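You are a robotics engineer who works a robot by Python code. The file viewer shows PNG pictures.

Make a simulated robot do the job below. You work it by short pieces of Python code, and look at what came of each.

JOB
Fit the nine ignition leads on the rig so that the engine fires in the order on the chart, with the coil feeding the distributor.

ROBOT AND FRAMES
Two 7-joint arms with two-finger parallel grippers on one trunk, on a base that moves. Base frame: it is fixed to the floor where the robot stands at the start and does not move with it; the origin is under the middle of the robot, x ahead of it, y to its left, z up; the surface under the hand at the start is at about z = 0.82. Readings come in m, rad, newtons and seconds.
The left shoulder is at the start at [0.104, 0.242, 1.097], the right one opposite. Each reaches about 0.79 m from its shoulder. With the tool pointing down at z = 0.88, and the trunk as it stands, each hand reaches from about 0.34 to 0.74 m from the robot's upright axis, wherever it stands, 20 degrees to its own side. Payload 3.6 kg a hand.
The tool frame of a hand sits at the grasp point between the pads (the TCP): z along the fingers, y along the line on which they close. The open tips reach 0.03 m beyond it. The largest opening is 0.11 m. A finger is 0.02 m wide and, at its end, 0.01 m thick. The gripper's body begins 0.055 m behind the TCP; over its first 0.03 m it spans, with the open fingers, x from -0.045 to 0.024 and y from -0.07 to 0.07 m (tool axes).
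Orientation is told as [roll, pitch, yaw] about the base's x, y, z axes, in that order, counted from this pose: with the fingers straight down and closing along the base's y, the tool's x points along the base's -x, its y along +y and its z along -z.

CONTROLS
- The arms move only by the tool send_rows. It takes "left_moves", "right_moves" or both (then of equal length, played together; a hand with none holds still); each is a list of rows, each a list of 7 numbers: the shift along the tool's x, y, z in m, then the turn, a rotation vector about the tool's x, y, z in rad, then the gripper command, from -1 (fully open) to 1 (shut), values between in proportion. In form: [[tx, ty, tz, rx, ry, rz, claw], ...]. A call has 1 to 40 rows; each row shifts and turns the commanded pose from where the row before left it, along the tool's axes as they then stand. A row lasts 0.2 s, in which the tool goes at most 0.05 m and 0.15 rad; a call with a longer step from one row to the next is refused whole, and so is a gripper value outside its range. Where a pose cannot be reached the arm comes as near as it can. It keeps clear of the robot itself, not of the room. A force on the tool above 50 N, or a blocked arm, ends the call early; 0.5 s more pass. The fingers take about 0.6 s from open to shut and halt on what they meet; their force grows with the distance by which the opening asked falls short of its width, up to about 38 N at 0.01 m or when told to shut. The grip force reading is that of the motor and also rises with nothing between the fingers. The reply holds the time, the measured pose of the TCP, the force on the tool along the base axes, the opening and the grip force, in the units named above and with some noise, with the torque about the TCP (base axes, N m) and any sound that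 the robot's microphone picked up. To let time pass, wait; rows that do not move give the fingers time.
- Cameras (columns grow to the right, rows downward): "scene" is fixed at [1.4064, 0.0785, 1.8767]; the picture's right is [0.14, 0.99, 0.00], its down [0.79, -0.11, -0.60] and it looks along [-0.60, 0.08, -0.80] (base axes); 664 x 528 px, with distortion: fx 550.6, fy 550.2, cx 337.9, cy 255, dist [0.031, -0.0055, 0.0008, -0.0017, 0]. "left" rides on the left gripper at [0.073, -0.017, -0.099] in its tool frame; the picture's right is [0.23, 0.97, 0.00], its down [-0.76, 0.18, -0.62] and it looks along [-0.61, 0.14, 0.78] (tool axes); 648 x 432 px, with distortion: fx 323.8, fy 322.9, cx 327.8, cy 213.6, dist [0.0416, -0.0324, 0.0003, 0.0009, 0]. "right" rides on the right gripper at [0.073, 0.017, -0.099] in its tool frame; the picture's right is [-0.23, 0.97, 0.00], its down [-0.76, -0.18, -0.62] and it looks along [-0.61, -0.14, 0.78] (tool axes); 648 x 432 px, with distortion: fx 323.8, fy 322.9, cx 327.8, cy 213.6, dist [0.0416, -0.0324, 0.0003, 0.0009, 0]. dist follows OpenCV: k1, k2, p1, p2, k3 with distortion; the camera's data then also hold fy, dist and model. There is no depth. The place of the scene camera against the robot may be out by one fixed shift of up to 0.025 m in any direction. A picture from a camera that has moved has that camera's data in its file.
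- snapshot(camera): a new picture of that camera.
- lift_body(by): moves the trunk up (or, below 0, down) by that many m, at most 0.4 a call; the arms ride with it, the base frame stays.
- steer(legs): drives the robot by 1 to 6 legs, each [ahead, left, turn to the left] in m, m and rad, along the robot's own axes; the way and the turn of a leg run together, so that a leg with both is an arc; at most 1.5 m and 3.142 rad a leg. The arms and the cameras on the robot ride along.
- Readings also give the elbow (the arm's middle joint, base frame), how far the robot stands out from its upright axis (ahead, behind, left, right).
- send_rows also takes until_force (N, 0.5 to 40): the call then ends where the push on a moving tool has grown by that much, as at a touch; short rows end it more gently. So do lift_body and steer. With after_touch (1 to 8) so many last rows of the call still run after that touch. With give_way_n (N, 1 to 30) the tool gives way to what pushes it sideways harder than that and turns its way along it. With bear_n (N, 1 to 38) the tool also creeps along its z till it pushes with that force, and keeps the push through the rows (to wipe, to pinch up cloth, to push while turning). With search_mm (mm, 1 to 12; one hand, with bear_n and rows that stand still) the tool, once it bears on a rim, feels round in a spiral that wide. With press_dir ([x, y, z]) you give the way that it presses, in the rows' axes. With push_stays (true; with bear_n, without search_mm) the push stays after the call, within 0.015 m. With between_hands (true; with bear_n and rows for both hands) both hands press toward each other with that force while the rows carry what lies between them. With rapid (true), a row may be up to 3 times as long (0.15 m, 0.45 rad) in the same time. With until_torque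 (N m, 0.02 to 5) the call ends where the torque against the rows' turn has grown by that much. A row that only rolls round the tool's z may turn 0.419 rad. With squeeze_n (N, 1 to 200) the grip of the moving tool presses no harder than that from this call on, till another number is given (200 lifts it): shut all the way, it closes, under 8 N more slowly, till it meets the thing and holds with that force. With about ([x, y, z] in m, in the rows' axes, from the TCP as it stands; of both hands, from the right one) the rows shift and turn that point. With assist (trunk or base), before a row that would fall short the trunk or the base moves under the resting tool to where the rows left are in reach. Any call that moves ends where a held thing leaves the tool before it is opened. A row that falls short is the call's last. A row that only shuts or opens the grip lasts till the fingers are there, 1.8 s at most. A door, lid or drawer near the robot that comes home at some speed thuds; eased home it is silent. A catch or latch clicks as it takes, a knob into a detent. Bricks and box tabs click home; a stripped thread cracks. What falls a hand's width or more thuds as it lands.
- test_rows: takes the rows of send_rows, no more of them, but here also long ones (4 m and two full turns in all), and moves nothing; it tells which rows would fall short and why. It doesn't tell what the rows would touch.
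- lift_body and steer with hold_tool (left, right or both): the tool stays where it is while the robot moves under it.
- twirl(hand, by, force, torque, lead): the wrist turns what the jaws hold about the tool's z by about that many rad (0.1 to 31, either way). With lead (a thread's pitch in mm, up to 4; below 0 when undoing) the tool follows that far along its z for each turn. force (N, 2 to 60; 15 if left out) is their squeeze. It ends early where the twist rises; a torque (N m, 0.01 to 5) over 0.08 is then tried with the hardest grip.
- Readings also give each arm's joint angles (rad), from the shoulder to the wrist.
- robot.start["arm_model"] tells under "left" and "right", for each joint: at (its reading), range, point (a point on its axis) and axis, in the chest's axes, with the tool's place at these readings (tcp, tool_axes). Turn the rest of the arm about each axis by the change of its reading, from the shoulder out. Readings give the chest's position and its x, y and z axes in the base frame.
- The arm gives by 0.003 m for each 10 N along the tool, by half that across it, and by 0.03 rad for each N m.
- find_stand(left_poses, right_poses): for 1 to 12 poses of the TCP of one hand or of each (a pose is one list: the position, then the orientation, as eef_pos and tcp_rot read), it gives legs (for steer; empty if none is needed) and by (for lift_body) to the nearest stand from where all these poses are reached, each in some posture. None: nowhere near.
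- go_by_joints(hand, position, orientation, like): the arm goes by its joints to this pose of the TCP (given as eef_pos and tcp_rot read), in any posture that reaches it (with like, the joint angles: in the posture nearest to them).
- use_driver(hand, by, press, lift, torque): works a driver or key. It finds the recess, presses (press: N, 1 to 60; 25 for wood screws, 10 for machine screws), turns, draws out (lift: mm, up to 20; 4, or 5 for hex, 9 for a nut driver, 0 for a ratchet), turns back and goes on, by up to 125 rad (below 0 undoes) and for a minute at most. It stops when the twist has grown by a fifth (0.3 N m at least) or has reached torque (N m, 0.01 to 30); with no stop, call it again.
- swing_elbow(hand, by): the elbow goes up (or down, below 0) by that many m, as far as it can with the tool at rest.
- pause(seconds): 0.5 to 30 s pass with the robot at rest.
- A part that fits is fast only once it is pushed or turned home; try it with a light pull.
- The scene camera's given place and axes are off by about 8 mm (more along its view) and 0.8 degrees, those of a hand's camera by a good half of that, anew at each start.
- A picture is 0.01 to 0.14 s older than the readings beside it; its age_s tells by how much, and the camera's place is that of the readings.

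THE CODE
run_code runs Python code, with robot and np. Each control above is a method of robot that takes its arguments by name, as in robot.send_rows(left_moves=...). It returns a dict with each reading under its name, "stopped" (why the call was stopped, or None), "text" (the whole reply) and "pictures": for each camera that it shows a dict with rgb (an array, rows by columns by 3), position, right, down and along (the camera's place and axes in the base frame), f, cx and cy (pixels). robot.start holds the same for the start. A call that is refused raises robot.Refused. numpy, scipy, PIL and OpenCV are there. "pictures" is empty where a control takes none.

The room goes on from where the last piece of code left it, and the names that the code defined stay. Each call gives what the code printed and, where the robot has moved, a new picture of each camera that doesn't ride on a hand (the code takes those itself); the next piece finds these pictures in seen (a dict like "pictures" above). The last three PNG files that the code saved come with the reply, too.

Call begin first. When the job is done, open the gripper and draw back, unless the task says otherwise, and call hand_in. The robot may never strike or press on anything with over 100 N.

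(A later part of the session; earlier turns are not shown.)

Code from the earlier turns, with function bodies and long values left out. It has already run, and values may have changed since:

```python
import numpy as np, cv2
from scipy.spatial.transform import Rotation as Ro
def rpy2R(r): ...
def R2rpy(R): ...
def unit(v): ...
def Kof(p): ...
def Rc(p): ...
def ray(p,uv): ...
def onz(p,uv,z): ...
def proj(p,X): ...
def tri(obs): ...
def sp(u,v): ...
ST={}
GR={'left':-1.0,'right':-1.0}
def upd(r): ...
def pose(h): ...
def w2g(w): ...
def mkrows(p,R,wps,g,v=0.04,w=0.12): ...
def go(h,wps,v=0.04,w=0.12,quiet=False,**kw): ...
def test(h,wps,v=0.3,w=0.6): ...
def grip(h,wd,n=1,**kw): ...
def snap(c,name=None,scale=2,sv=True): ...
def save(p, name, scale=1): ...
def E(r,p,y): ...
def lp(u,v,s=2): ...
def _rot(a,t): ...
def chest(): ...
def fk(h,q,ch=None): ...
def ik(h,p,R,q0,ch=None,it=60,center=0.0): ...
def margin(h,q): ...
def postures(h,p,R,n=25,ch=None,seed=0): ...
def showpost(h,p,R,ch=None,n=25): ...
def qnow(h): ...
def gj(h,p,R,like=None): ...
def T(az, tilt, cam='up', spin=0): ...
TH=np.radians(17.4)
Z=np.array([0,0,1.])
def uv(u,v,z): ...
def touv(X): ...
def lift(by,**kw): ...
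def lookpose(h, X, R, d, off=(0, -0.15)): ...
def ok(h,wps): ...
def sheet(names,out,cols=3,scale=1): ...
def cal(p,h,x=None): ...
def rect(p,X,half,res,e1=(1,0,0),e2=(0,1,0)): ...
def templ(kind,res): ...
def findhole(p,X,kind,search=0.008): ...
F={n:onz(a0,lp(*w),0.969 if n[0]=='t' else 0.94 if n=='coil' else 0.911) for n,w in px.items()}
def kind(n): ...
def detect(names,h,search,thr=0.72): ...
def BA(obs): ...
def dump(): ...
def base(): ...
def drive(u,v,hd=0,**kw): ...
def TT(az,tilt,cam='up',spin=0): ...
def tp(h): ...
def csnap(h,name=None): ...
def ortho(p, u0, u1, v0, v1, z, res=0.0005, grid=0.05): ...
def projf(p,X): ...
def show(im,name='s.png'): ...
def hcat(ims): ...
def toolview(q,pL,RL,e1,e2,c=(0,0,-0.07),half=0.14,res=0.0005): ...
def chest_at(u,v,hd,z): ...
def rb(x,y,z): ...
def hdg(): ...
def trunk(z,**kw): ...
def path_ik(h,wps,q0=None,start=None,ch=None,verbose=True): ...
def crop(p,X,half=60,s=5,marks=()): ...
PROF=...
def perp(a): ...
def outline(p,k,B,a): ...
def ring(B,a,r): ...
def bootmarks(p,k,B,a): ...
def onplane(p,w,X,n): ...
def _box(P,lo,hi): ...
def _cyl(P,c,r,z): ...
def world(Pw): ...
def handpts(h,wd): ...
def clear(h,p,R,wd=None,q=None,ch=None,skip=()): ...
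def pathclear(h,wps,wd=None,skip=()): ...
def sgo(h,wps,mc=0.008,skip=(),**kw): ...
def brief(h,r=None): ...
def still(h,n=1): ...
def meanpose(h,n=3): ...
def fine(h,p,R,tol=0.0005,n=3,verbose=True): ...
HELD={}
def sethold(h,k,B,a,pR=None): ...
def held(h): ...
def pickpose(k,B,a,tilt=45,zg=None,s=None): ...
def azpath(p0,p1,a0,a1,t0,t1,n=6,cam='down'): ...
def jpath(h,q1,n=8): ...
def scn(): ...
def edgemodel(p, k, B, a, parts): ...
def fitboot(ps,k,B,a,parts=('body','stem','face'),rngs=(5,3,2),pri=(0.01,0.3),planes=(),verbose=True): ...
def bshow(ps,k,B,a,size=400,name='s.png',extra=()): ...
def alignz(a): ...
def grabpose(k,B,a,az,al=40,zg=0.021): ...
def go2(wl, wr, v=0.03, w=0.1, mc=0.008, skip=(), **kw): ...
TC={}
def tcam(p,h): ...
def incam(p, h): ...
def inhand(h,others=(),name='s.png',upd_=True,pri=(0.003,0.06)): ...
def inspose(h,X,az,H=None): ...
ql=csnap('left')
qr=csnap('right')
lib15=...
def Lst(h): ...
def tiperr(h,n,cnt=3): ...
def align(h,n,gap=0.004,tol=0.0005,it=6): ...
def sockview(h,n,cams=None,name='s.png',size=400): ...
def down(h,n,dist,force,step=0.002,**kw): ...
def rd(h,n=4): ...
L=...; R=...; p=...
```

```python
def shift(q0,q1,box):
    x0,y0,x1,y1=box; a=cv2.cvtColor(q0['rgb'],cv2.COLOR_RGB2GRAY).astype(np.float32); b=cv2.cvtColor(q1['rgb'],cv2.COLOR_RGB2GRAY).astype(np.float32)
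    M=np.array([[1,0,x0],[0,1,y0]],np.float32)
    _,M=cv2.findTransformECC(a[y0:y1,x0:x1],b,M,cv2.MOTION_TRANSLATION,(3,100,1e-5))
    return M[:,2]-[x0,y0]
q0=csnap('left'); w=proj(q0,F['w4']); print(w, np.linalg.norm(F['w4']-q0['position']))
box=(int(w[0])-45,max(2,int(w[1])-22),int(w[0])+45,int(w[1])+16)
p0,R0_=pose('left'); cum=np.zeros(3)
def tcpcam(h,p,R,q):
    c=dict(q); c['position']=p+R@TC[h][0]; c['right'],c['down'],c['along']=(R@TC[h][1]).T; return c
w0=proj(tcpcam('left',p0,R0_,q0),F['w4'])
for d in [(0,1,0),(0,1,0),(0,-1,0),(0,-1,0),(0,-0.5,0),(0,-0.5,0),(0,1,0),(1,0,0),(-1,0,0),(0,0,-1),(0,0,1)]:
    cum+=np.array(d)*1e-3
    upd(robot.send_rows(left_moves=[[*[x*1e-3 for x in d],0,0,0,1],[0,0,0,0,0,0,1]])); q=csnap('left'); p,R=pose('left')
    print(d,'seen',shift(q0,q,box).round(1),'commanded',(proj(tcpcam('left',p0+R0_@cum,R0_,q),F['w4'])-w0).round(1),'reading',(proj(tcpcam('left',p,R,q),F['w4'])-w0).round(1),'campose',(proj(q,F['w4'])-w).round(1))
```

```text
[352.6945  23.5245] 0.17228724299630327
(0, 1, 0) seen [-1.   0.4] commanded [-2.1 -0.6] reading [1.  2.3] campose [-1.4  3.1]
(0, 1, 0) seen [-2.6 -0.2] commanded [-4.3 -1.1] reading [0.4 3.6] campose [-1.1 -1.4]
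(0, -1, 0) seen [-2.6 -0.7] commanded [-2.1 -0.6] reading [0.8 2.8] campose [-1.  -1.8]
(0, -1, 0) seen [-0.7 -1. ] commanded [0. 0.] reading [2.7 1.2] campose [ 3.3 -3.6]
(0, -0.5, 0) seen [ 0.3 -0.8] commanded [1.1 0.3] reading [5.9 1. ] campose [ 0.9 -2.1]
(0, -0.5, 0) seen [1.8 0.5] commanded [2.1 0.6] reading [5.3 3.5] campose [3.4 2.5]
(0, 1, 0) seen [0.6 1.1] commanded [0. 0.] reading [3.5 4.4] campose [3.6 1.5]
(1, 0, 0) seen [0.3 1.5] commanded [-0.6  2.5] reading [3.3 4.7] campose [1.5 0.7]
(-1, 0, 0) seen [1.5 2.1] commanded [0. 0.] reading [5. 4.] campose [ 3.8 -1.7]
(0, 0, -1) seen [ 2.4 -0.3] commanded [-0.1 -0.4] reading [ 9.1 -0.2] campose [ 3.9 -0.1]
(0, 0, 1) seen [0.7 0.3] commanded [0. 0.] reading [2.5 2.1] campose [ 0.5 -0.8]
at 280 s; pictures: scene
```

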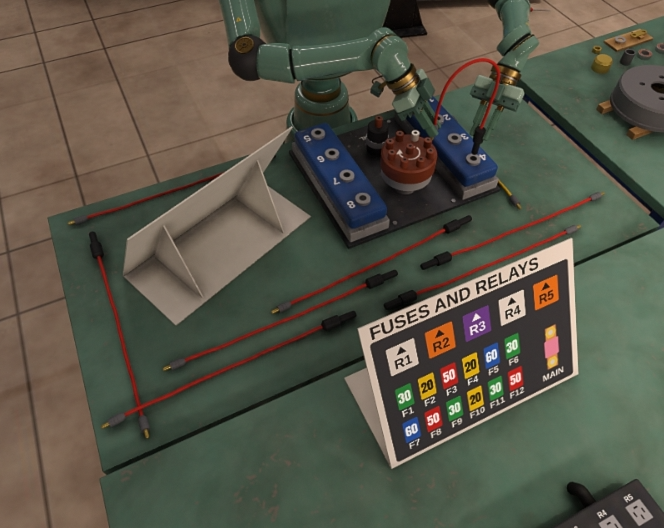

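```python
lib16=r'''
def est(h):
    p,R=pose(h); q=csnap(h); R2=Rc(q)@TC[h][1].T; p2=q['position']-R2@TC[h][0]
    return (p+p2)/2,Ro.from_matrix(np.array([R,R2])).mean().as_matrix()
def step(h,d,dRw=None,about=None,R=None,n=1,**kw):
    # shift by d (base axes), turn by dRw (base axes) about a point given in the tool frame
    R=pose(h)[1] if R is None else R; rv=np.zeros(3); d=np.array(d,float)
    if dRw is not None:
        Rn=dRw@R; rv=Ro.from_matrix(R.T@Rn).as_rotvec()
        if about is not None: d=d+(R-Rn)@about
    return upd(robot.send_rows(**{h+'_moves':[[*map(float,R.T@d/n),*map(float,rv/n),GR[h]]]*n+[[0,0,0,0,0,0,GR[h]]]},**kw))
def creep(h,pt,Rt,dvec,nst=4,about=np.zeros(3),verbose=True):
    # the tool stands near (pt - dvec); go to pt in nst steps, averaging the readings on the way
    ep=[];er=[]; cp=np.zeros(3); cr=np.zeros(3)
    for i in range(nst):
        p,R=est(h); want=pt-dvec*(nst-i)/nst
        ep.append((want+Rt@about)-(p+R@about)+cp); er.append(Ro.from_matrix(Rt@R.T).as_rotvec()+cr)
        w=np.ones(len(ep)); w[0]=0.5
        dp=np.average(ep,0,w)-cp; dr=np.average(er,0,w)-cr
        assert np.linalg.norm(dp)<0.012 and np.linalg.norm(dr)<0.1
        cp=cp+dp; cr=cr+dr
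        r=step(h,dvec/nst+dp,Ro.from_rotvec(dr).as_matrix(),about,R)
        if r['stopped']: raise Exception(r['stopped'])
    if verbose: print('creep: last correction mm',(touv(dp)*1e3).round(1),'total',(touv(cp)*1e3).round(1))
def hover(h,n,az,gap=0.003,dz=0.016):
    H=HELD[h]; p,R=inspose(h,F[n]+Z*(Lst(h)+gap),az)
    sgo(h,[(p+Z*dz,R)],v=0.012,w=0.05,mc=0.003)
    creep(h,p,R,-Z*dz,4,H['B']+H['a']*Lst(h))
'''
open('lib16.py','w').write(lib16); exec(lib16)
hover('left','w4',-55)
_=sockview('left','w4',['left','right'])
```

```text
left t 280.1 uvz [0.5682 0.4006 1.0077] az -54 tilt 42 F [-1.6 -0.2  0.1] w 0.022 gf 37.9 q [ 1.   0.7 -0.9  1.5  1.6 -1.2 -0.1] 
creep: last correction mm [-0.1 -0.2 -0.3] total [0.1 1.1 1.5]
at 283 s; pictures: scene, s.png
```

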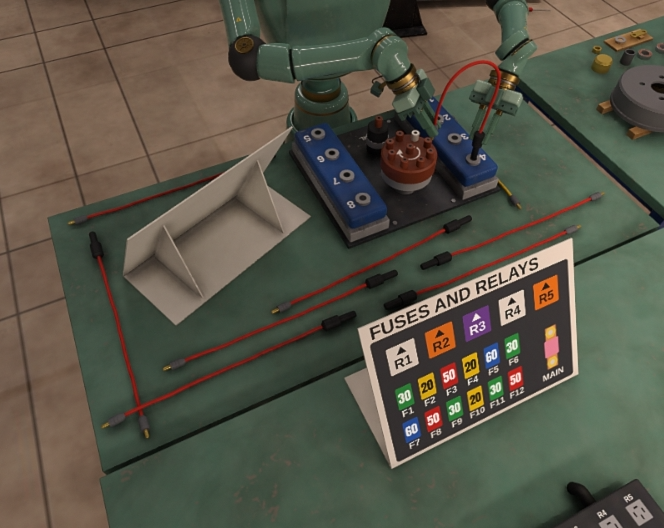

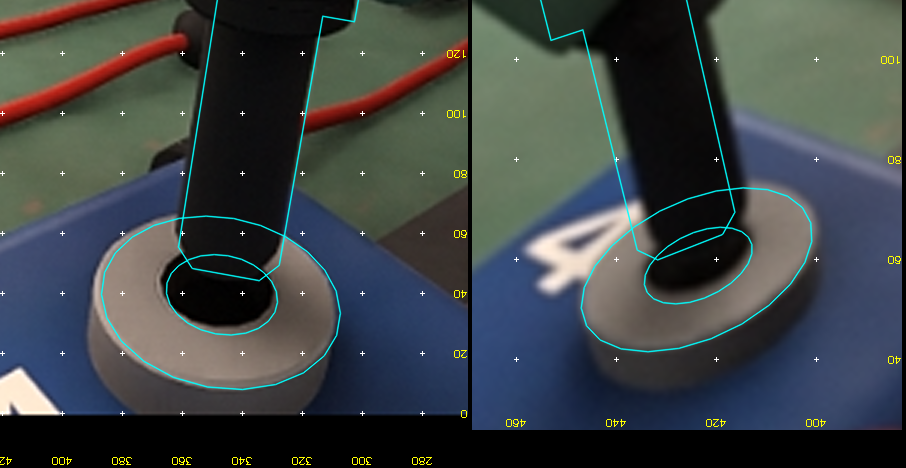

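```python
r,e=down('left','w4',0.012,5)
print(r['text'])
```

```text
down: face over socket mm [-0.6 -0.1 36.4] F [-0.3  1.9  0.4] w 0.022 stopped in row 6 (left hand): the force on the tool changed by as much []
time_s: 284.6
left_eef_pos: [0.4217, 0.5532, 0.9847]
left_tcp_rot: [0.003, -0.733, -0.657]
left_contact_force: [-0.8, 1.7, 0.4]
left_wrist_torque: [0.08, 0.05, -0.01]
left_width: 0.022
left_gripper_force: 37.7
left_joint angles: [0.93, 0.677, -0.906, 1.494, 1.611, -1.154, -0.115]
left_elbow: [0.0373, 0.6911, 1.1163]
right_eef_pos: [0.4463, 0.4117, 1.0524]
right_tcp_rot: [-0.006, -0.658, 1.091]
right_contact_force: [0.2, 0.2, -0.8]
right_wrist_torque: [-0.01, 0.02, -0.01]
right_width: 0.0153
right_gripper_force: 37.9
right_joint angles: [1.304, 0.293, -1.306, 1.532, 1.326, -1.3, 0.792]
right_elbow: [0.3355, 0.0265, 1.1717]
left joints allow a turn about the tool's z of: [2.793, -3.142]
trunk travel left (down, up): [-0.386, 0.377]
robot x, y, heading: [-0.078, 0.2177, 0.308]
stands out: [0.615, 0.31, 0.498, 0.374]
chest position: [-0.0516, 0.2244, 1.2725]
chest axes: [[0.9512, 0.2974, -0.082], [-0.2984, 0.9544, -0.0003], [0.0781, 0.0247, 0.9966]]
stopped in row 6 (left hand): the force on the tool changed by as much as was asked; the commanded pose now lies on the row's line, as far along as the tool got
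at 285 s; pictures: scene
```

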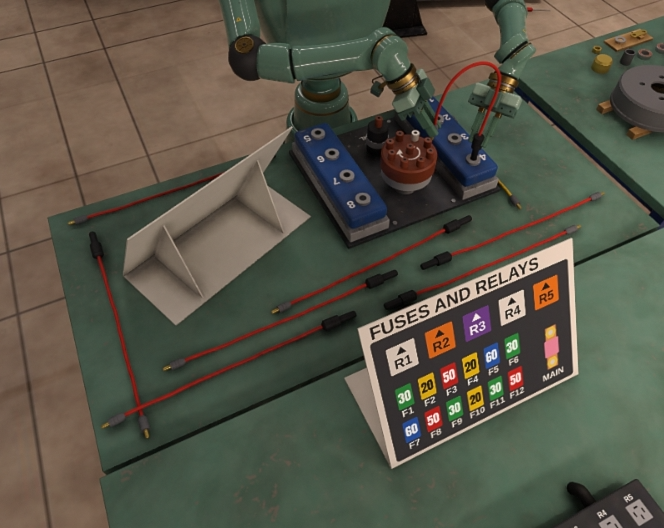

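```python
def meanF(h):
    r=still(h,4); return np.array(ST[h+'_contact_force'])
for i in range(6):
    f=meanF('left'); print('mean F',touv(f).round(1))
    lat=f*[1,1,0]
    if np.linalg.norm(lat)>1.0: step('left',np.clip(lat*0.00022,-0.001,0.001))
    r,e=down('left','w4',0.008,8)
    if r['stopped']: break
print(touv(meanF('left')))
```

```text
mean F [-0.3  1.7  0.7]
  down: face over socket mm [ 0.6  0.8 30.8] F [-2.7  2.3  1.8] w 0.022  []
mean F [-2.2  1.6  2.3]
  down: face over socket mm [-0.3  0.7 20.9] F [-1.7  2.7  1.8] w 0.022  []
mean F [-2.1  2.6  2.7]
  down: face over socket mm [-0.   1.2 16.5] F [-1.1  1.7  7.4] w 0.022  []
mean F [-1.9  1.   7. ]
  down: face over socket mm [-1.4  1.8 11. ] F [-0.7  3.7 11.3] w 0.022  []
mean F [-1.1  3.3  9.9]
  down: face over socket mm [-0.9  1.2  1.7] F [ 0.   0.4 11.4] w 0.022  []
mean F [ 0.6  0.3 10.4]
  down: face over socket mm [-0.5  2.2  0.1] F [-0.9 -0.9  1. ] w 0.022 stopped in row 4 (left hand): the force on the tool changed by as much ['heard: snap']
[ 0.7862 -1.5039  3.3   ]
at 301 s; pictures: scene
```

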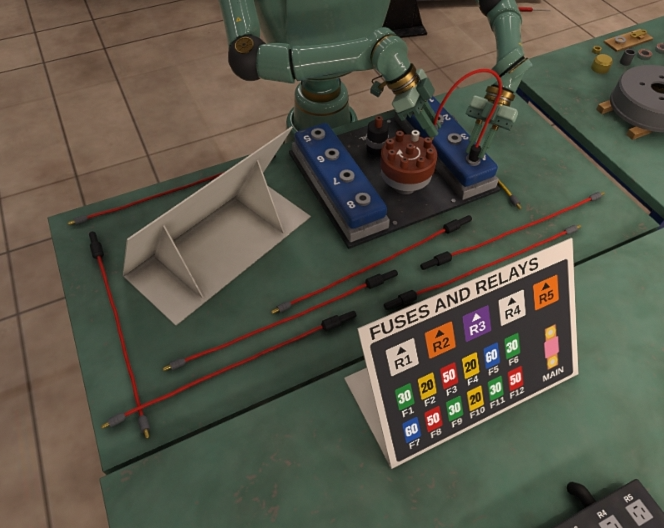

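```python
r,e=down('left','w4',-0.003,7,step=0.0005); print(touv(meanF('left')))
r,e=down('left','w4',0.003,7,step=0.0005); print(touv(meanF('left')))
hover('right','t2',45)
_=sockview('right','t2',['right','left'])
```

```text
down: face over socket mm [-0.6  2.1  0. ] F [ 2.1 -2.3 -3.3] w 0.022  []
[-0.5141 -1.306  -4.8   ]
  down: face over socket mm [-0.5  2.3  0. ] F [-0.4 -1.7  0.8] w 0.022  []
[ 0.9059 -1.1222  2.4   ]
right t 306.5 uvz [0.5482 0.2579 1.038 ] az 44 tilt 38 F [-0.7 -1.  -1.7] w 0.0153 gf 38.3 q [ 1.3  0.3 -1.3  1.5  1.3 -1.3  0.8] 
creep: last correction mm [ 0.  -0.1 -0.2] total [ 0.2  0.4 -0.6]
at 310 s; pictures: scene, s.png
```

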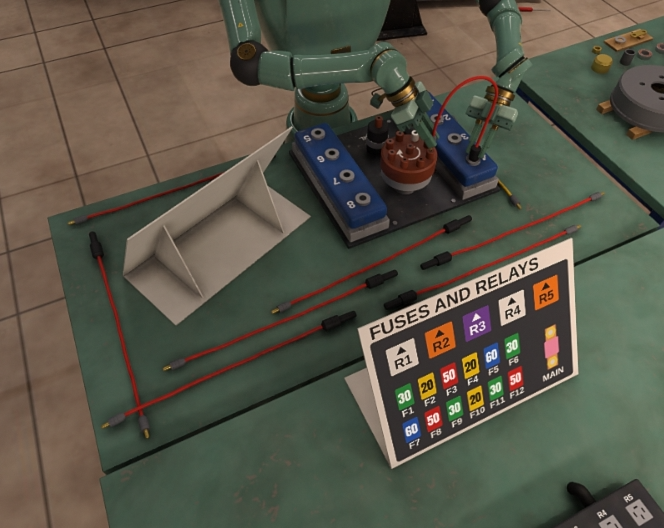

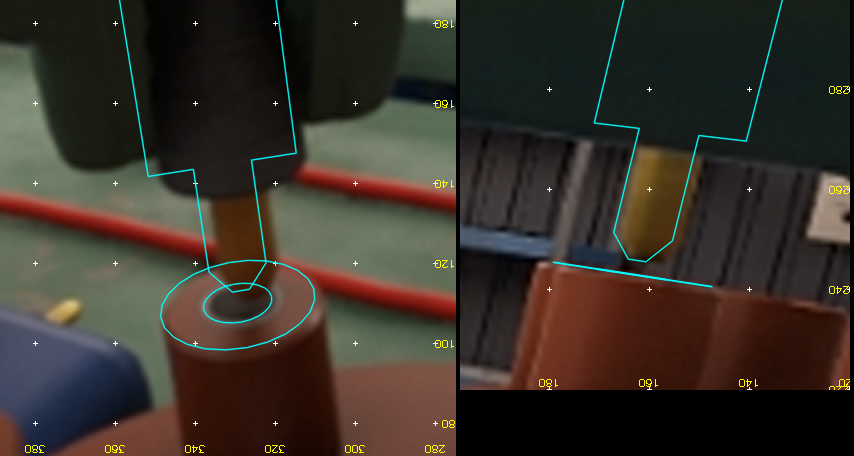

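```python
lib17=r'''
def meanF(h):
    r=still(h,4); return np.array(ST[h+'_contact_force'])
def push(h,n,fmax=24,stp=0.006):
    snap_=False
    for i in range(14):
        f=meanF(h); lat=f*[1,1,0]
        if f[2]>fmax: print('force limit',touv(f)); break
        if np.linalg.norm(lat)>1.5: 
            r=step(h,np.clip(lat*0.00025,-0.001,0.001))
            if 'snap' in r['text']: snap_=True; print('snap'); break
        r,e=down(h,n,stp,8)
        if 'snap' in r['text'] or 'click' in r['text']: snap_=True; break
        if e[2]<-0.004: break
    return snap_
def pulltest(h,n):
    r,e0=down(h,n,-0.003,8,step=0.0005); f=meanF(h)
    r,e1=down(h,n,0.0025,8,step=0.0005); print('pull',f[2],'then',touv(meanF(h)).round(1)); return f[2]
'''
open('lib17.py','w').write(lib17); exec(lib17)
q=csnap('right'); step('right',np.array(q['right'])*0.0008)
r,e=down('right','t2',0.010,4,step=0.001)
print(touv(meanF('right')))
_=sockview('right','t2',['right','left'])
```

```text
down: face over socket mm [-0.1  1.7 13.6] F [ 2.6  0.9 -0.8] w 0.0153 stopped in row 8 (right hand): the force on the tool changed by as muc []
[2.3685 0.2009 0.2   ]
at 313 s; pictures: scene, s.png
```

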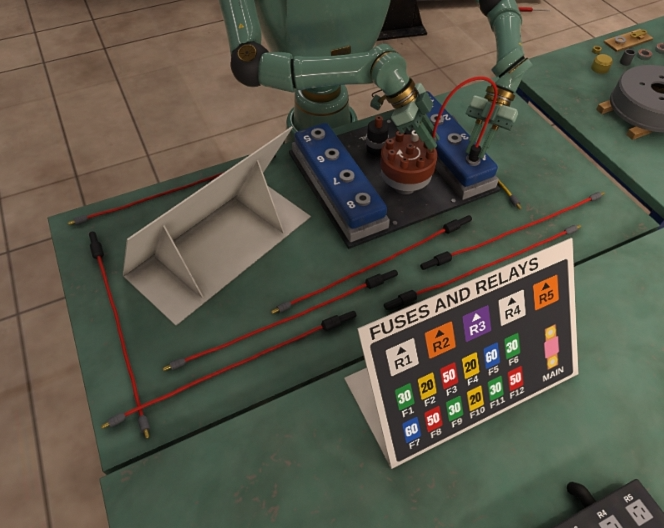

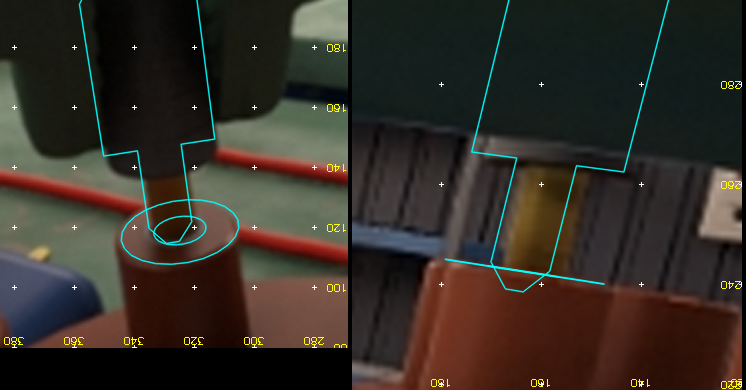

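```python
s=push('right','t2',stp=0.004); print(s)
if s: pulltest('right','t2')
_=sockview('right','t2',['right','left'])
```

```text
down: face over socket mm [ 1.4  1.9 11.7] F [1.1 0.6 5.2] w 0.0153  []
  down: face over socket mm [-0.2  0.6  6.1] F [ 0.3 -0.4  5.9] w 0.0153  []
  down: face over socket mm [-0.2  2.   5.1] F [-0.  -1.1 10.2] w 0.0153  []
  down: face over socket mm [-0.1  1.   0.9] F [-1.5 -0.4  9.6] w 0.0153  ['heard: snap']
True
  down: face over socket mm [-0.1  1.   0.8] F [-0.4 -1.   4.4] w 0.0153  []
  down: face over socket mm [-0.1  1.   0.8] F [-1.7 -0.9  8.2] w 0.0153  []
pull 3.8 then [-1.3 -0.5  8.7]
at 325 s; pictures: scene, s.png
```

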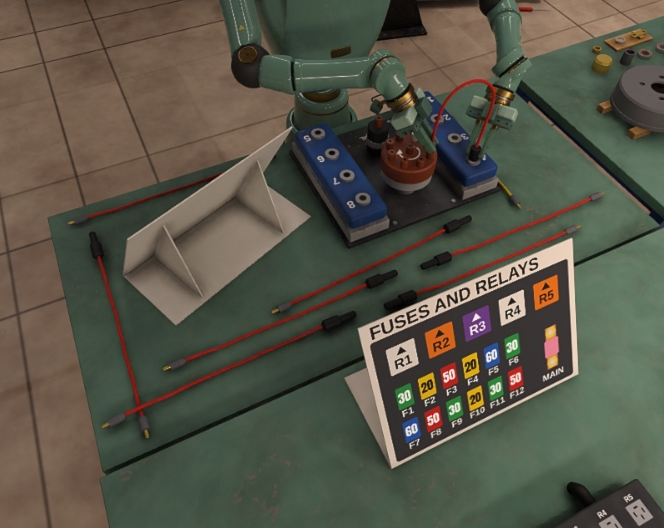

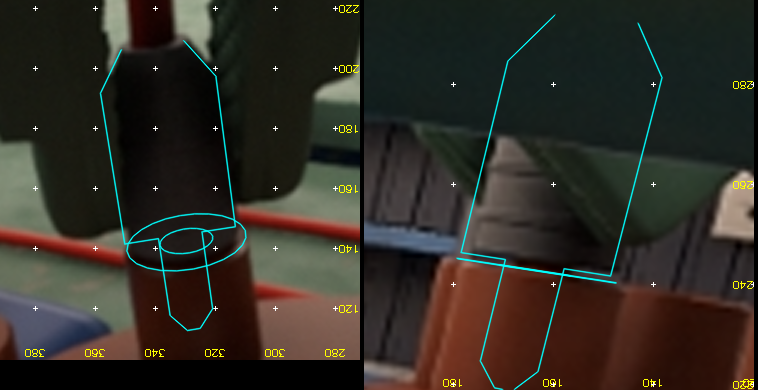

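```python
lib18=r'''
def setF(h,fz,tol=1.0):
    for i in range(4):
        f=meanF(h)
        if abs(f[2]-fz)<tol: break
        d=f*0.00025; d[2]=np.clip((f[2]-fz)*0.00042,-0.005,0.005)
        r=step(h,d,n=3)
        if 'heard' in r['text']: print([l for l in r['text'].split('\n') if 'heard' in l])
    return f
def pulltest(h,n):
    z0=held(h)[0][2]; f=setF(h,-4.5); z1=held(h)[0][2]; f2=setF(h,1.0)
    print('pull test',n,'F %.1f'%f[2],'rise mm %.1f'%((z1-z0)*1e3),'face mm %.1f'%((held(h)[0][2]-F[n][2])*1e3),'back to',touv(f2).round(1)); return f[2]<-3
def release(h,back=0.06,wd=None):
    k=HELD[h]['k']; grip(h,wd or (0.026 if k=='g' else 0.036),3)
    p,R=pose(h); hz=unit(R[:,2]*[1,1,0])
    r=go(h,[(p-hz*0.02+Z*0.008,R),(p-hz*back+Z*back*0.7,R)],v=0.006,until_force=6)
    HELD.pop(h); return r
'''
open('lib18.py','w').write(lib18); exec(lib18)
pulltest('right','t2')
release('right'); release('left')
go2([(pose('left')[0]+uv(-0.06,0.08,0.10),None)],[(pose('right')[0]+uv(-0.08,-0.06,0.10),None)],v=0.02)
grip('left',0.11); grip('right',0.11)
upd(robot.pause(seconds=2))
show(hcat([csnap('left')['rgb'][::-1,::-1],csnap('right')['rgb'][::-1,::-1]]))
```

```text
pull test t2 F -3.6 rise mm 0.1 face mm 0.9 back to [1.9 0.7 1.8]
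right t 335.5 uvz [0.5499 0.26   1.003 ] az 44 tilt 37 F [ 0.5 -0.1  0.7] w 0.0263 gf 0.1 q [ 1.2  0.3 -1.3  1.5  1.2 -1.2  0.7] 
right t 339.0 uvz [0.5056 0.2192 1.0441] az 44 tilt 37 F [ 0.1 -0.3 -0.4] w 0.0263 gf 0.0 q [ 1.2  0.5 -1.3  1.8  1.3 -1.3  0.9] 
left t 339.9 uvz [0.5673 0.4042 0.948 ] az -55 tilt 43 F [-0.  -1.  -0.6] w 0.0358 gf 0.0 q [ 0.9  0.6 -0.9  1.4  1.6 -1.1 -0.2] 
left t 343.3 uvz [0.5333 0.4532 0.9908] az -55 tilt 43 F [-1.1  0.9 -1. ] w 0.0358 gf 0.0 q [ 0.8  0.9 -0.8  1.6  1.7 -1.1 -0.2] 
left t 345.4 uvz [0.4741 0.5321 1.091 ] az -55 tilt 43 F [-0.5 -0.3 -0.1] w 0.0358 gf 0.0 q [ 0.8  1.2 -0.7  1.9  2.  -1.2 -0.2] 
right t 345.4 uvz [0.4258 0.1564 1.1462] az 44 tilt 38 F [-0.5  0.1 -0.1] w 0.0263 gf 0.1 q [ 1.4  0.7 -1.2  2.2  1.6 -1.6  1.1] 
left t 346.1 uvz [0.4745 0.532  1.0911] az -55 tilt 43 F [0.3 0.5 0.4] w 0.1097 gf 0.1 q [ 0.8  1.2 -0.7  1.9  2.  -1.2 -0.2] 
right t 347.1 uvz [0.4258 0.1575 1.1448] az 44 tilt 38 F [ 0.2 -0.4 -0.3] w 0.11 gf 0.0 q [ 1.4  0.7 -1.2  2.2  1.6 -1.6  1.1]
at 349 s; pictures: scene, s.png
```

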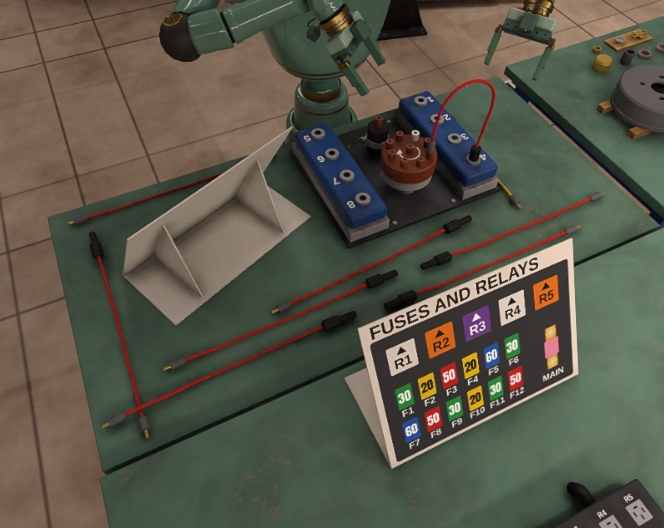

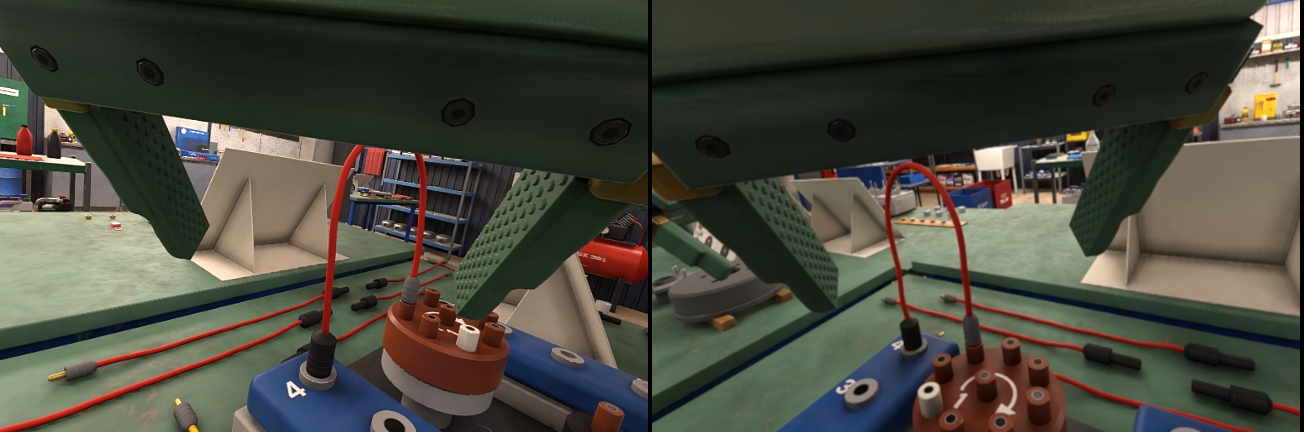

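```python
lib19=r'''
from scipy.optimize import minimize
LEADS={'L1':('t0','w1'),'L5':('t1','w5'),'L4':('t2','w4'),'L8':('t3','w8'),'L6':('t4','w6'),'L3':('t5','w3'),'L7':('t6','w7'),'L2':('t7','w2'),'Lc':('tc','coil')}
def elastica(A,Bp,L,n=28):
    d=Bp-A; sp_=np.hypot(d[0],d[1]); e=d*[1,1,0]/sp_; ds=L/n
    def xy(t): return np.cumsum(np.sin(t))*ds,np.cumsum(np.cos(t))*ds
    s=minimize(lambda t:(np.diff(np.r_[0,t,np.pi])**2).sum()/ds+ 400*ds*xy(t)[1].sum(),np.linspace(0,np.pi,n),constraints=dict(type='eq',fun=lambda t:[xy(t)[0][-1]-sp_,xy(t)[1][-1]-d[2]]),method='SLSQP')
    x,y=xy(s.x); P=A+np.r_[0,x][:,None]*e+np.r_[0,y][:,None]*Z
    return np.vstack([P[:-1],(P[:-1]+P[1:])/2,P[-1:]])[np.argsort(np.r_[np.arange(n),np.arange(n)+.5,n])]
def bh(n): return 0.040 if n[0]=='w' else 0.030
ARCH={l:elastica(F[a]+Z*bh(a),F[b]+Z*bh(b),0.30 if l=='Lc' else 0.42) for l,(a,b) in LEADS.items()}
def bootpts(n): return F[n]+np.linspace(0.003,bh(n)-0.008,5)[:,None]*Z,(0.012 if n[0]=='w' else 0.0085)
def handsd(h,p,R,P,wd):
    Q=(P-p)@R; s=1 if h=='left' else -1
    d=[_box(Q,[-0.01,-wd/2-0.01,0.01],[0.01,wd/2+0.01,0.03]),_box(Q,[-0.011,-wd/2-0.015,-0.056],[0.011,wd/2+0.015,0.012]),_box(Q,[-0.024,-0.066,-0.096],[0.024,0.066,-0.054]),_box(Q,[-0.046,-0.022,-0.096],[0,0.022,-0.054]),
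       np.linalg.norm(Q-[0.076,-0.018*s,-0.108],axis=1)-0.022,np.hypot(np.hypot(Q[:,0],Q[:,1]),Q[:,2]-np.clip(Q[:,2],-0.21,-0.12))-0.042]
    return np.min(d,0)
def Hmodel(k,al):
    r=np.radians(al); a=np.array([np.sin(r),0,np.cos(r)])
    if k=='b': return dict(k=k,a=a,B=np.array([0,0,0.0245])+0.0175*a)
    return dict(k=k,a=a,B=np.array([0,0,0.021])+(0.009*np.cos(r)+0.01*np.sin(r)+0.003)*a)
def leadclear(h,p,R,l,wd):
    c=handsd(h,p,R,ARCH[l],wd).min()-0.0035
    b=min(handsd(h,p,R,bootpts(n)[0],wd).min()-bootpts(n)[1] for n in LEADS[l])
    return c,b
'''
open('lib19.py','w').write(lib19); exec(lib19)
print({l:round(a[:,2].max(),3) for l,a in ARCH.items()})
def handfor(n,l):
    if l=='Lc': return ['left','right']
    left=LEADS[l][1] in('w1','w2','w3','w4')
    return ['left' if (n[0]=='w')==left else 'right']
TAB={}
for l,ns in LEADS.items():
    if l=='L4': continue
    for n in ns:
        k='b' if n[0]=='w' else 'g'; wd=0.034 if k=='b' else 0.024; rows=[]
        for h in handfor(n,l):
            for az in range(-20,121,10):
                az_=az if h=='right' else -az
                for al in ([45] if k=='b' else [35,45,55]):
                    p,R=inspose(h,F[n],az_,Hmodel(k,al))
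                    wc=clear(h,p,R,wd,skip=(n,))
                    if wc[0]<0.005: continue
                    up=Z*(0.02 if k=='g' else 0.045); poses=[p,p+up]+[p+up-R[:,2]*d for d in(0.04,0.08)]
                    if min(clear(h,x,R,wd,skip=(n,))[0] for x in poses)<0.005: continue
                    cs={}
                    for m in LEADS:
                        if m==l: continue
                        v=np.array([leadclear(h,x,R,m,wd) for x in poses]).min(0)
                        cs[m]=-1 if v[1]<0.001 else v[0]
                    rows.append((h,az_,al,cs))
        TAB[n]=rows
def best(n,done):
    o=[(sum(max(0,0.004-cs[m])**1 for m in done),-min([cs[m] for m in done]+[0.02]),abs(abs(az)-40),h,az,al,{m:round(cs[m]*1e3) for m in done if cs[m]<0.01}) for h,az,al,cs in TAB[n]]
    return min(o,key=lambda x:x[:3])
import itertools
rem=[l for l in LEADS if l!='L4']; DP={frozenset():(0,[])}
for r_ in range(1,9):
    for sub in itertools.combinations(rem,r_):
        s=frozenset(sub); DP[s]=min(((DP[s-{l}][0]+sum(best(n,list(s-{l})+['L4'])[0] for n in LEADS[l]),DP[s-{l}][1]+[l]) for l in sub),key=lambda x:x[0])
c,order=DP[frozenset(rem)]; print(c,order); done=['L4']
for l in order:
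    print(l,[(n,)+best(n,done)[3:] for n in LEADS[l]]); done.append(l)
```

```text
{'L1': np.float64(1.134), 'L5': np.float64(1.104), 'L4': np.float64(1.148), 'L8': np.float64(1.144), 'L6': np.float64(1.137), 'L3': np.float64(1.133), 'L7': np.float64(1.149), 'L2': np.float64(1.142), 'Lc': np.float64(1.094)}
0.03892010500113602 ['L8', 'L6', 'L3', 'L7', 'Lc', 'L5', 'L1', 'L2']
L8 [('t3', 'left', 20, 55, {'L4': 7}), ('w8', 'right', -20, 45, {})]
L6 [('t4', 'left', 20, 55, {}), ('w6', 'right', 40, 45, {})]
L3 [('t5', 'right', 0, 55, {}), ('w3', 'left', -40, 45, {})]
L7 [('t6', 'left', -30, 35, {}), ('w7', 'right', 120, 45, {'L8': 1})]
Lc [('tc', 'left', -30, 55, {}), ('coil', 'left', -40, 35, {})]
L5 [('t1', 'left', -20, 55, {'L3': 3}), ('w5', 'right', 40, 45, {})]
L1 [('t0', 'right', -20, 55, {'Lc': -6}), ('w1', 'left', -40, 45, {})]
L2 [('t7', 'right', -10, 55, {'L7': 9, 'Lc': -21, 'L1': 10}), ('w2', 'left', -80, 45, {})]
at 349 s; pictures: none, as the robot has not moved
```

```python
lib20=r'''
DONE=['L4']
_world0=world
def world(Pw):
    D=_world0(Pw)
    for l in DONE:
        D[l]=np.linalg.norm(Pw[:,None]-ARCH[l][None],axis=2).min(1)-0.0035
        for n in LEADS[l]: x=touv(F[n]); D['boot_'+n]=_cyl(touv(Pw),x,0.012 if n[0]=='w' else 0.0085,x[2]+bh(n)-0.005)
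    return D
def SG(h): return 1 if h=='left' else -1
def parkpose(h,dz=-0.08): return rb(0.36,0.30*SG(h),ST['chest position'][2]+dz),TT(hdg()-55*SG(h),35,'down')
def stands(h,poses,us,vs,hds,zs,q0,wd=0.045,top=6):
    out=[]
    for u in us:
      for v in vs:
        for hd in hds:
          for z in zs:
            ch=chest_at(u,v,hd,z); q=np.array(q0); m=9; c=(9,''); good=True
            for p,R in poses:
                q,e=ik(h,p,R,q,ch,it=30,center=0.3)
                if e>1e-3: good=False;break
                m=min(m,margin(h,q)); J=fk(h,q,ch)[2]; t=np.linspace(0,1,8)[:,None]
                P=np.vstack([J[3]+t*(J[5]-J[3]),J[1]+t*(J[3]-J[1])]); D=world(P); r=np.r_[[0.05]*8,[0.065]*8]
                c=min(c,min((round(float((d-r).min()),3),n) for n,d in D.items()))
            if good: out.append((min(m,0.5)*0.1+min(c[0],0.06),u,v,hd,z,round(m,2),c,q.round(2).tolist()))
    out.sort(key=lambda x:-x[0])
    for o in out[:top]: print(o[1:])
    return out
'''
open('lib20.py','w').write(lib20); exec(lib20)
B=uv(0.688,0.293,0.832); a=unit(uv(-0.09,1,0))
p,R=pickpose('b',B,a); print(clear('right',p,R,0.045,skip=('table',)))
o=stands('right',[(p+Z*0.1,R),(p,R)],[0.02],[0.25,0.35,0.45],[20,35,50],[1.2,1.3],[1.3,0.8,-1.5,1.3,2.2,-1.5,-2])
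```

```text
(0.0204, 'plate')
at 349 s; pictures: none, as the robot has not moved
```

```python
ch=chest_at(0.02,0.35,35,1.25)
for q in postures('right',p,R,20,ch): print(q.round(2),round(margin('right',q),2),touv(fk('right',q,ch)[2][3]).round(2),clear('right',p,R,0.045,q,ch,skip=('table','plate')))
ch=chest_at(0.02,0.35,35,1.2)
for q in postures('right',p,R,20,ch): print(q.round(2),round(margin('right',q),2),touv(fk('right',q,ch)[2][3]).round(2),clear('right',p,R,0.045,q,ch,skip=('table','plate')))
```

```text
[ 0.95  1.06 -1.36  0.89 -0.94  1.14 -2.1 ] 0.86 [0.47 0.05 1.13] (0.0201, 'chart')
[ 0.65  0.96 -0.7   0.89 -1.48  1.33 -2.01] 0.86 [0.44 0.05 1.09] (0.0291, 'chart')
[ 0.52  0.76 -0.12  0.9   2.04 -1.62  2.04] 0.83 [0.43 0.08 1.05] (0.0358, 'bankR')
[ 1.23  0.23  1.9   0.9  -0.06 -2.1   1.47] 0.63 [0.48 0.26 1.11] (-0.0046, 'L4')
[ 1.1   0.2   1.66  0.9   0.29 -2.23  1.65] 0.61 [0.46 0.25 1.08] (0.0028, 'L4')
[ 1.44  0.97 -2.38  0.9  -2.68 -1.06  1.29] 0.18 [0.5  0.09 1.18] (0.0362, 'cap')
[ 0.84  0.25  1.14  0.89  2.42  2.32 -2.85] 0.15 [0.44 0.22 1.04] (-0.0084, 't5')
[ 0.58  1.1  -0.58  1.16 -1.48  1.32 -1.85] 1.13 [0.45 0.02 1.07] (-0.0004, 'chart')
[ 1.04  1.23 -1.36  1.16 -0.98  1.09 -1.95] 1.05 [0.47 0.02 1.12] (-0.0095, 'chart')
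[ 0.46  0.97 -0.25  1.16  2.22 -1.5   2.15] 0.64 [0.43 0.03 1.03] (0.0163, 'chart')
[ 1.46  0.18  1.99  1.16 -0.22 -2.22  1.4 ] 0.57 [0.5  0.29 1.11] (-0.0386, 'L4')
[ 0.71  0.3   0.83  1.16  2.67  2.57 -2.75] 0.2 [0.42 0.2  0.96] (-0.0487, 't6')
[1.39 0.15 1.88 1.16 1.4  2.33 2.95] 0.06 [0.5  0.3  1.09] (-0.0362, 'L4')
[ 1.76  1.12 -2.51  1.16 -2.85 -0.97  1.36] 0.01 [0.5  0.06 1.18] (0.0215, 'chart')
at 349 s; pictures: none, as the robot has not moved
```

```python
o=stands('right',[(p+Z*0.1,R),(p,R)],[0.03],[0.35,0.42,0.5],[20,35,50],[1.22,1.3],[0.9,0.9,-0.9,1.0,1.8,-1.3,1.8],top=8)
```

```text
(0.03, 0.35, 35, 1.3, 0.52, (0.023, 'chart'), [0.62, 0.62, -0.04, 0.55, 1.87, -1.61, 1.81])
(0.03, 0.42, 20, 1.22, 0.55, (0.022, 't5'), [0.88, 0.61, -0.33, 0.7, 2.02, -1.79, 2.02])
(0.03, 0.35, 50, 1.3, 0.43, (0.023, 'chart'), [0.06, 0.78, 0.34, 0.88, 2.04, -1.59, 1.89])
(0.03, 0.42, 35, 1.22, 0.35, (0.03, 't5'), [0.33, 0.91, 0.03, 1.04, 2.2, -1.71, 2.07])
(0.03, 0.42, 35, 1.3, 0.18, (0.044, 't4'), [0.75, 0.69, 0.11, 0.22, 1.77, -1.72, 1.6])
(0.03, 0.35, 20, 1.22, 0.62, (0.01, 'chart'), [0.9, 0.55, -0.47, 0.78, 2.0, -1.65, 2.09])
(0.03, 0.5, 20, 1.22, 0.29, (0.02, 't4'), [1.02, 0.63, -0.13, 0.32, 1.88, -1.96, 1.81])
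(0.03, 0.42, 50, 1.22, 0.05, (0.028, 't5'), [2.84, 2.23, -2.51, 1.13, 2.31, -1.7, 2.01])
at 349 s; pictures: none, as the robot has not moved
```

```python
def opts(n,done,al=None,h=None):
    for h_,az,al_,cs in TAB[n]:
        if (al is None or al_==al) and (h is None or h==h_): print('  ',n,h_,az,al_,{m:round(cs[m]*1e3) for m in done if cs[m]<0.012})
opts('t3',DONE,45); opts('w8',DONE)
B=uv(0.757,0.675,0.8285); a=unit(uv(0,1,0))
p,R=pickpose('g',B,a); print(clear('left',p,R,0.04))
ch=chest_at(0.03,0.4,-35,1.22)
for q in postures('left',p,R,20,ch): print(q.round(2),round(margin('left',q),2),touv(fk('left',q,ch)[2][3]).round(2),clear('left',p,R,0.045,q,ch,skip=('table','plate')))
```

```text
t3 left 20 45 {'L4': 7}
   t3 left 10 45 {'L4': 6}
   t3 left 0 45 {'L4': -1000}
   t3 left -10 45 {'L4': -1000}
   t3 left -20 45 {'L4': -1000}
   t3 left -30 45 {'L4': -1000}
   t3 left -40 45 {'L4': -1000}
   t3 left -50 45 {'L4': -14}
   t3 left -60 45 {'L4': -16}
   t3 left -70 45 {'L4': -17}
   t3 left -80 45 {'L4': -21}
   t3 left -90 45 {'L4': -44}
   t3 left -100 45 {'L4': -1000}
   t3 left -110 45 {'L4': -1000}
   t3 left -120 45 {'L4': -1000}
   w8 right -20 45 {}
   w8 right -10 45 {}
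   w8 right 0 45 {}
   w8 right 10 45 {}
   w8 right 20 45 {}
   w8 right 90 45 {}
   w8 right 100 45 {}
   w8 right 110 45 {}
   w8 right 120 45 {}
(0.0007, 'table')
[0.95 0.27 0.68 0.69 1.46 1.81 1.04] 0.65 [0.47 0.51 1.03] (0.05, 'L4')
[ 0.91  0.34  0.48  0.68 -0.29 -1.9  -0.89] 0.65 [0.47 0.53 1.03] (0.0598, 'L4')
[ 1.06  0.77 -1.08  0.68  1.25 -2.01 -0.34] 0.65 [0.5  0.61 1.08] (0.0972, 'bankL')
[ 1.06  0.19  1.07  0.68 -1.03 -1.62 -1.09] 0.59 [0.48 0.48 1.05] (0.0328, 'L4')
[1.07 0.18 1.1  0.69 1.12 1.6  1.09] 0.58 [0.48 0.48 1.05] (0.0312, 'L4')
[1.22 0.14 1.54 0.69 0.73 1.39 1.21] 0.54 [0.49 0.46 1.08] (0.0183, 'L4')
[ 1.41  0.77 -2.08  0.69 -2.34  1.71  1.77] 0.49 [0.52 0.59 1.13] (0.0968, 'L4')
at 349 s; pictures: none, as the robot has not moved
```

```python
lib21=r'''
def movedclear(Ts):
    best=(9,'')
    for h in('left','right'):
        p,R=pose(h); c,Rch=chest()
        for Rz,t in Ts: best=min(best,clear(h,Rz@p+t,Rz@R,None,qnow(h),(Rz@c+t,Rz@Rch))+(h,))
    return best
def sdrive(u,v,hd,mc=0.03,**kw):
    b,h=base(); dh=(TH+np.radians(hd)-h+np.pi)%(2*np.pi)-np.pi; Ts=[]
    for s in np.linspace(0,1,10): Rz=_rot([0,0,1],dh*s); Ts.append((Rz,b-Rz@b))
    for s in np.linspace(0,1,15): Ts.append((Rz,b-Rz@b+s*(uv(u,v,0)-b)))
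    c=movedclear(Ts)
    if c[0]<mc: raise Exception('drive clearance %s'%(c,))
    r=drive(u,v,hd,**kw)
    if r and r['stopped']: raise Exception(r['stopped'])
def strunk(z,mc=0.03):
    by=z-ST['chest position'][2]; c=movedclear([(np.eye(3),Z*by*s) for s in np.linspace(0,1,5)])
    if c[0]<mc: raise Exception('trunk clearance %s'%(c,))
    return trunk(z)
def tablefit(h,k,B,a,name='s.png',rngs=(12,7,4,2)):
    q=csnap(h); z=0.82+PROF[k][2][1]
    B,a=fitboot([q],k,B,a,rngs=rngs,pri=(0.02,0.4),planes=[(0,z*Z,Z,0.0002),(-0.025,z*Z,Z,0.0002)])
    im=bshow([q],k,B,a,name=None)
    if name: show(hcat([im,q['rgb']]),name)
    return B,a
'''
open('lib21.py','w').write(lib21); exec(lib21)
strunk(1.38)
sgo('right',[parkpose('right')])
sgo('left',[(uv(0.40,0.55,1.22),TT(-60,20,'down'))])
sdrive(0.03,0.42,-35)
sgo('left',[(uv(0.6,0.58,1.2),TT(-90,0,'down'))])
strunk(1.22)
wps=[(p+Z*0.10-a*0.02,R)]
path_ik('left',wps); sgo('left',wps); grip('left',0.05,2)
B,a=tablefit('left','g',B,a)
```

```text
chest [-0.069, 0.2184, 1.3814] [0.954, 0.2983, -0.0302] None
right t 353.4 uvz [ 0.351  -0.0695  1.3013] az 55 tilt 35 F [-0.2 -0.   0.1] w 0.11 gf 0.1 q [ 1.4  1.5 -1.1  2.2  2.3 -1.4  0.2] 
left t 354.7 uvz [0.3985 0.5497 1.2185] az -59 tilt 20 F [ 0.2  1.1 -0.7] w 0.1097 gf 0.1 q [ 1.   1.2 -0.8  2.   2.2 -1.8  0.2] 
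base uv [0.0266 0.4159] -35.3 None
left t 360.3 uvz [0.5972 0.5781 1.2012] az -135 tilt 0 F [ 0.2 -0.2 -0.5] w 0.1097 gf 0.1 q [ 1.   1.4 -0.9  1.9  2.2 -2.1  0.2] 
chest [-0.0552, 0.3941, 1.2216] [0.9442, -0.3075, -0.1182] None
   [ 1.22  0.87 -1.17  0.95  1.62 -2.46 -0.03] m 0.31 e 0.0000 elbow [0.51 0.64 1.13]
left t 364.7 uvz [0.7574 0.6248 0.9498] az 90 tilt 45 F [ 0.4  0.3 -0.3] w 0.1097 gf 0.1 q [ 1.2  0.9 -1.1  1.   1.6 -2.5 -0. ] 
left t 365.6 uvz [0.7578 0.6252 0.9498] az 90 tilt 45 F [-0.8 -0.2  0. ] w 0.0503 gf 0.1 q [ 1.2  0.9 -1.1  1.   1.6 -2.5 -0. ] 
fit g [0.7555 0.6738 0.8284] [-0.0641  0.9979  0.0027] med res 0.27 n 33 / 38
at 366 s; pictures: scene, s.png
```

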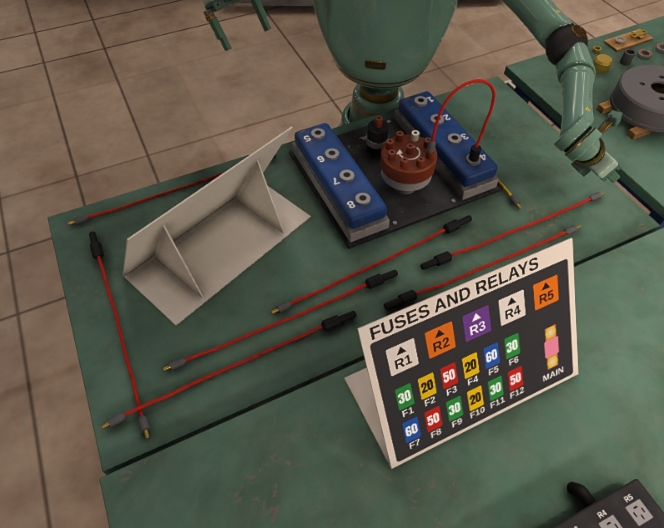

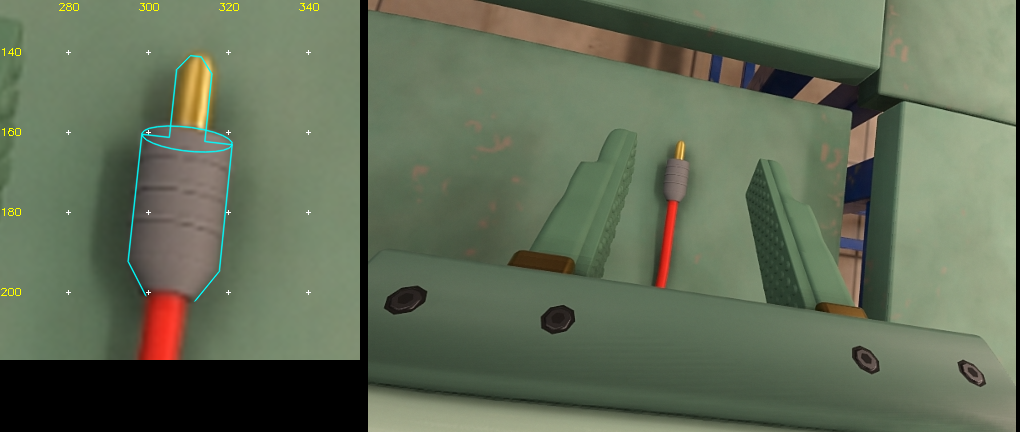

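```python
lib22=r'''
def tablepick(h,k,B,a,tilt=45,wd=None,zg=None,s=None):
    wd=wd or (0.036 if k=='g' else 0.044); grip(h,wd,2)
    p,R=pickpose(k,B,a,tilt,zg,s)
    sgo(h,[(p+Z*0.035,R)],v=0.02)
    B,a=tablefit(h,k,B,a,name=None,rngs=(7,4,2)); a=unit(a*[1,1,0])
    p,R=pickpose(k,B,a,tilt,zg,s)
    creep(h,p+Z*0.005,R,-Z*0.03,4,np.array([0,0,0.03]))
    Rn=pose(h)[1]; d=Rn.T@(-Z*0.001)
    r=upd(robot.send_rows(**{h+'_moves':[[*map(float,d),0,0,0,GR[h]]]*9},until_force=2.5)); brief(h,r)
    if r['stopped']: step(h,Z*0.0006)
    else: step(h,Z*0.002)
    pR=est(h); print('off plan mm',(touv(pR[0]-p)*1e3).round(1))
    grip(h,0,3,squeeze_n=200); sethold(h,k,B,a,pR)
    p,R=pose(h); go(h,[(p+Z*0.04,R)],v=0.008,until_force=6)
    return inhand(h,upd_=False)
'''
open('lib22.py','w').write(lib22); exec(lib22)
_=tablepick('left','g',B,a)
```

```text
left t 366.4 uvz [0.7573 0.6254 0.9494] az 90 tilt 45 F [-0.1 -0.6 -0.5] w 0.0363 gf 0.2 q [ 1.2  0.9 -1.1  1.   1.6 -2.5 -0. ] 
left t 367.7 uvz [0.7593 0.6435 0.8841] az 94 tilt 45 F [-0.   0.3 -0.2] w 0.0363 gf 0.1 q [ 1.1  0.8 -1.1  0.7  1.4 -2.2 -0.2] 
fit g [0.7549 0.6726 0.8285] [-0.0525  0.9986  0.005 ] med res 0.23 n 36 / 38
creep: last correction mm [ 0.1  0.1 -0.2] total [-1.7 -0.9  1.2]
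left t 372.4 uvz [0.7555 0.6407 0.8487] az 93 tilt 45 F [-0.8 -0.2  1.2] w 0.0363 gf 0.5 q [ 1.1  0.7 -1.1  0.6  1.3 -2.  -0.3] stopped in row 9 (left hand): the force on the tool changed by as much as was asked; the commanded pose now lies on the row's line, as far along as the tool got
off plan mm [-1.9 -0.1 -0.6]
left t 373.9 uvz [0.7548 0.6415 0.8496] az 93 tilt 45 F [-0.2  0.5  1.1] w 0.0145 gf 38.0 q [ 1.1  0.7 -1.1  0.6  1.3 -2.  -0.3] 
in hand [0.0078 0.0019 0.036 ] [0.7058 0.0011 0.7084] alpha 44.9
left t 376.0 uvz [0.7551 0.6415 0.8891] az 93 tilt 45 F [ 0.9 -0.2  0.2] w 0.0145 gf 37.7 q [ 1.1  0.8 -1.   0.8  1.4 -2.2 -0.2] 
left in hand B [0.0079 0.0001 0.0384] dB mm [0.1 0.1 2.4] a [ 0.732  -0.0149  0.6812] alpha 47.1 tip [ 0.0196 -0.0001  0.0493]
at 376 s; pictures: scene, s.png
```

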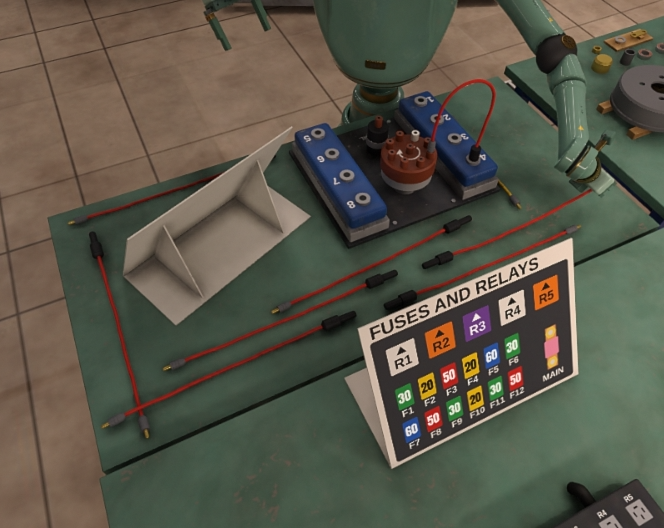

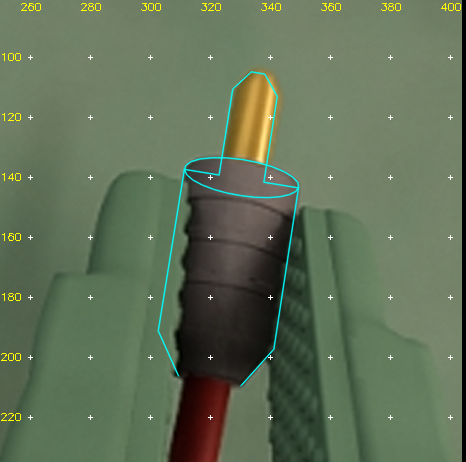

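```python
sgo('left',[(uv(0.73,0.66,1.0),TT(-90,-30,'down')),(uv(0.68,0.68,1.12),TT(-90,-5,'down'))],v=0.012,w=0.06)
strunk(1.58)
brief('left')
```

```text
left t 380.7 uvz [0.6813 0.68   1.1197] az 91 tilt 5 F [-0.4 -0.1 -1.1] w 0.0146 gf 38.2 q [ 1.3  1.5 -0.8  1.5  2.5 -2.6  0.1] 
chest [-0.0953, 0.4075, 1.5789] [0.9508, -0.3097, -0.0016] None
left t 385.8 uvz [0.6817 0.6809 1.4817] az 91 tilt 5 F [-0.1  0.   0.3] w 0.0145 gf 38.4 q [ 1.4  1.3 -1.   1.3  2.4 -2.6  0. ]
at 386 s; pictures: scene
```

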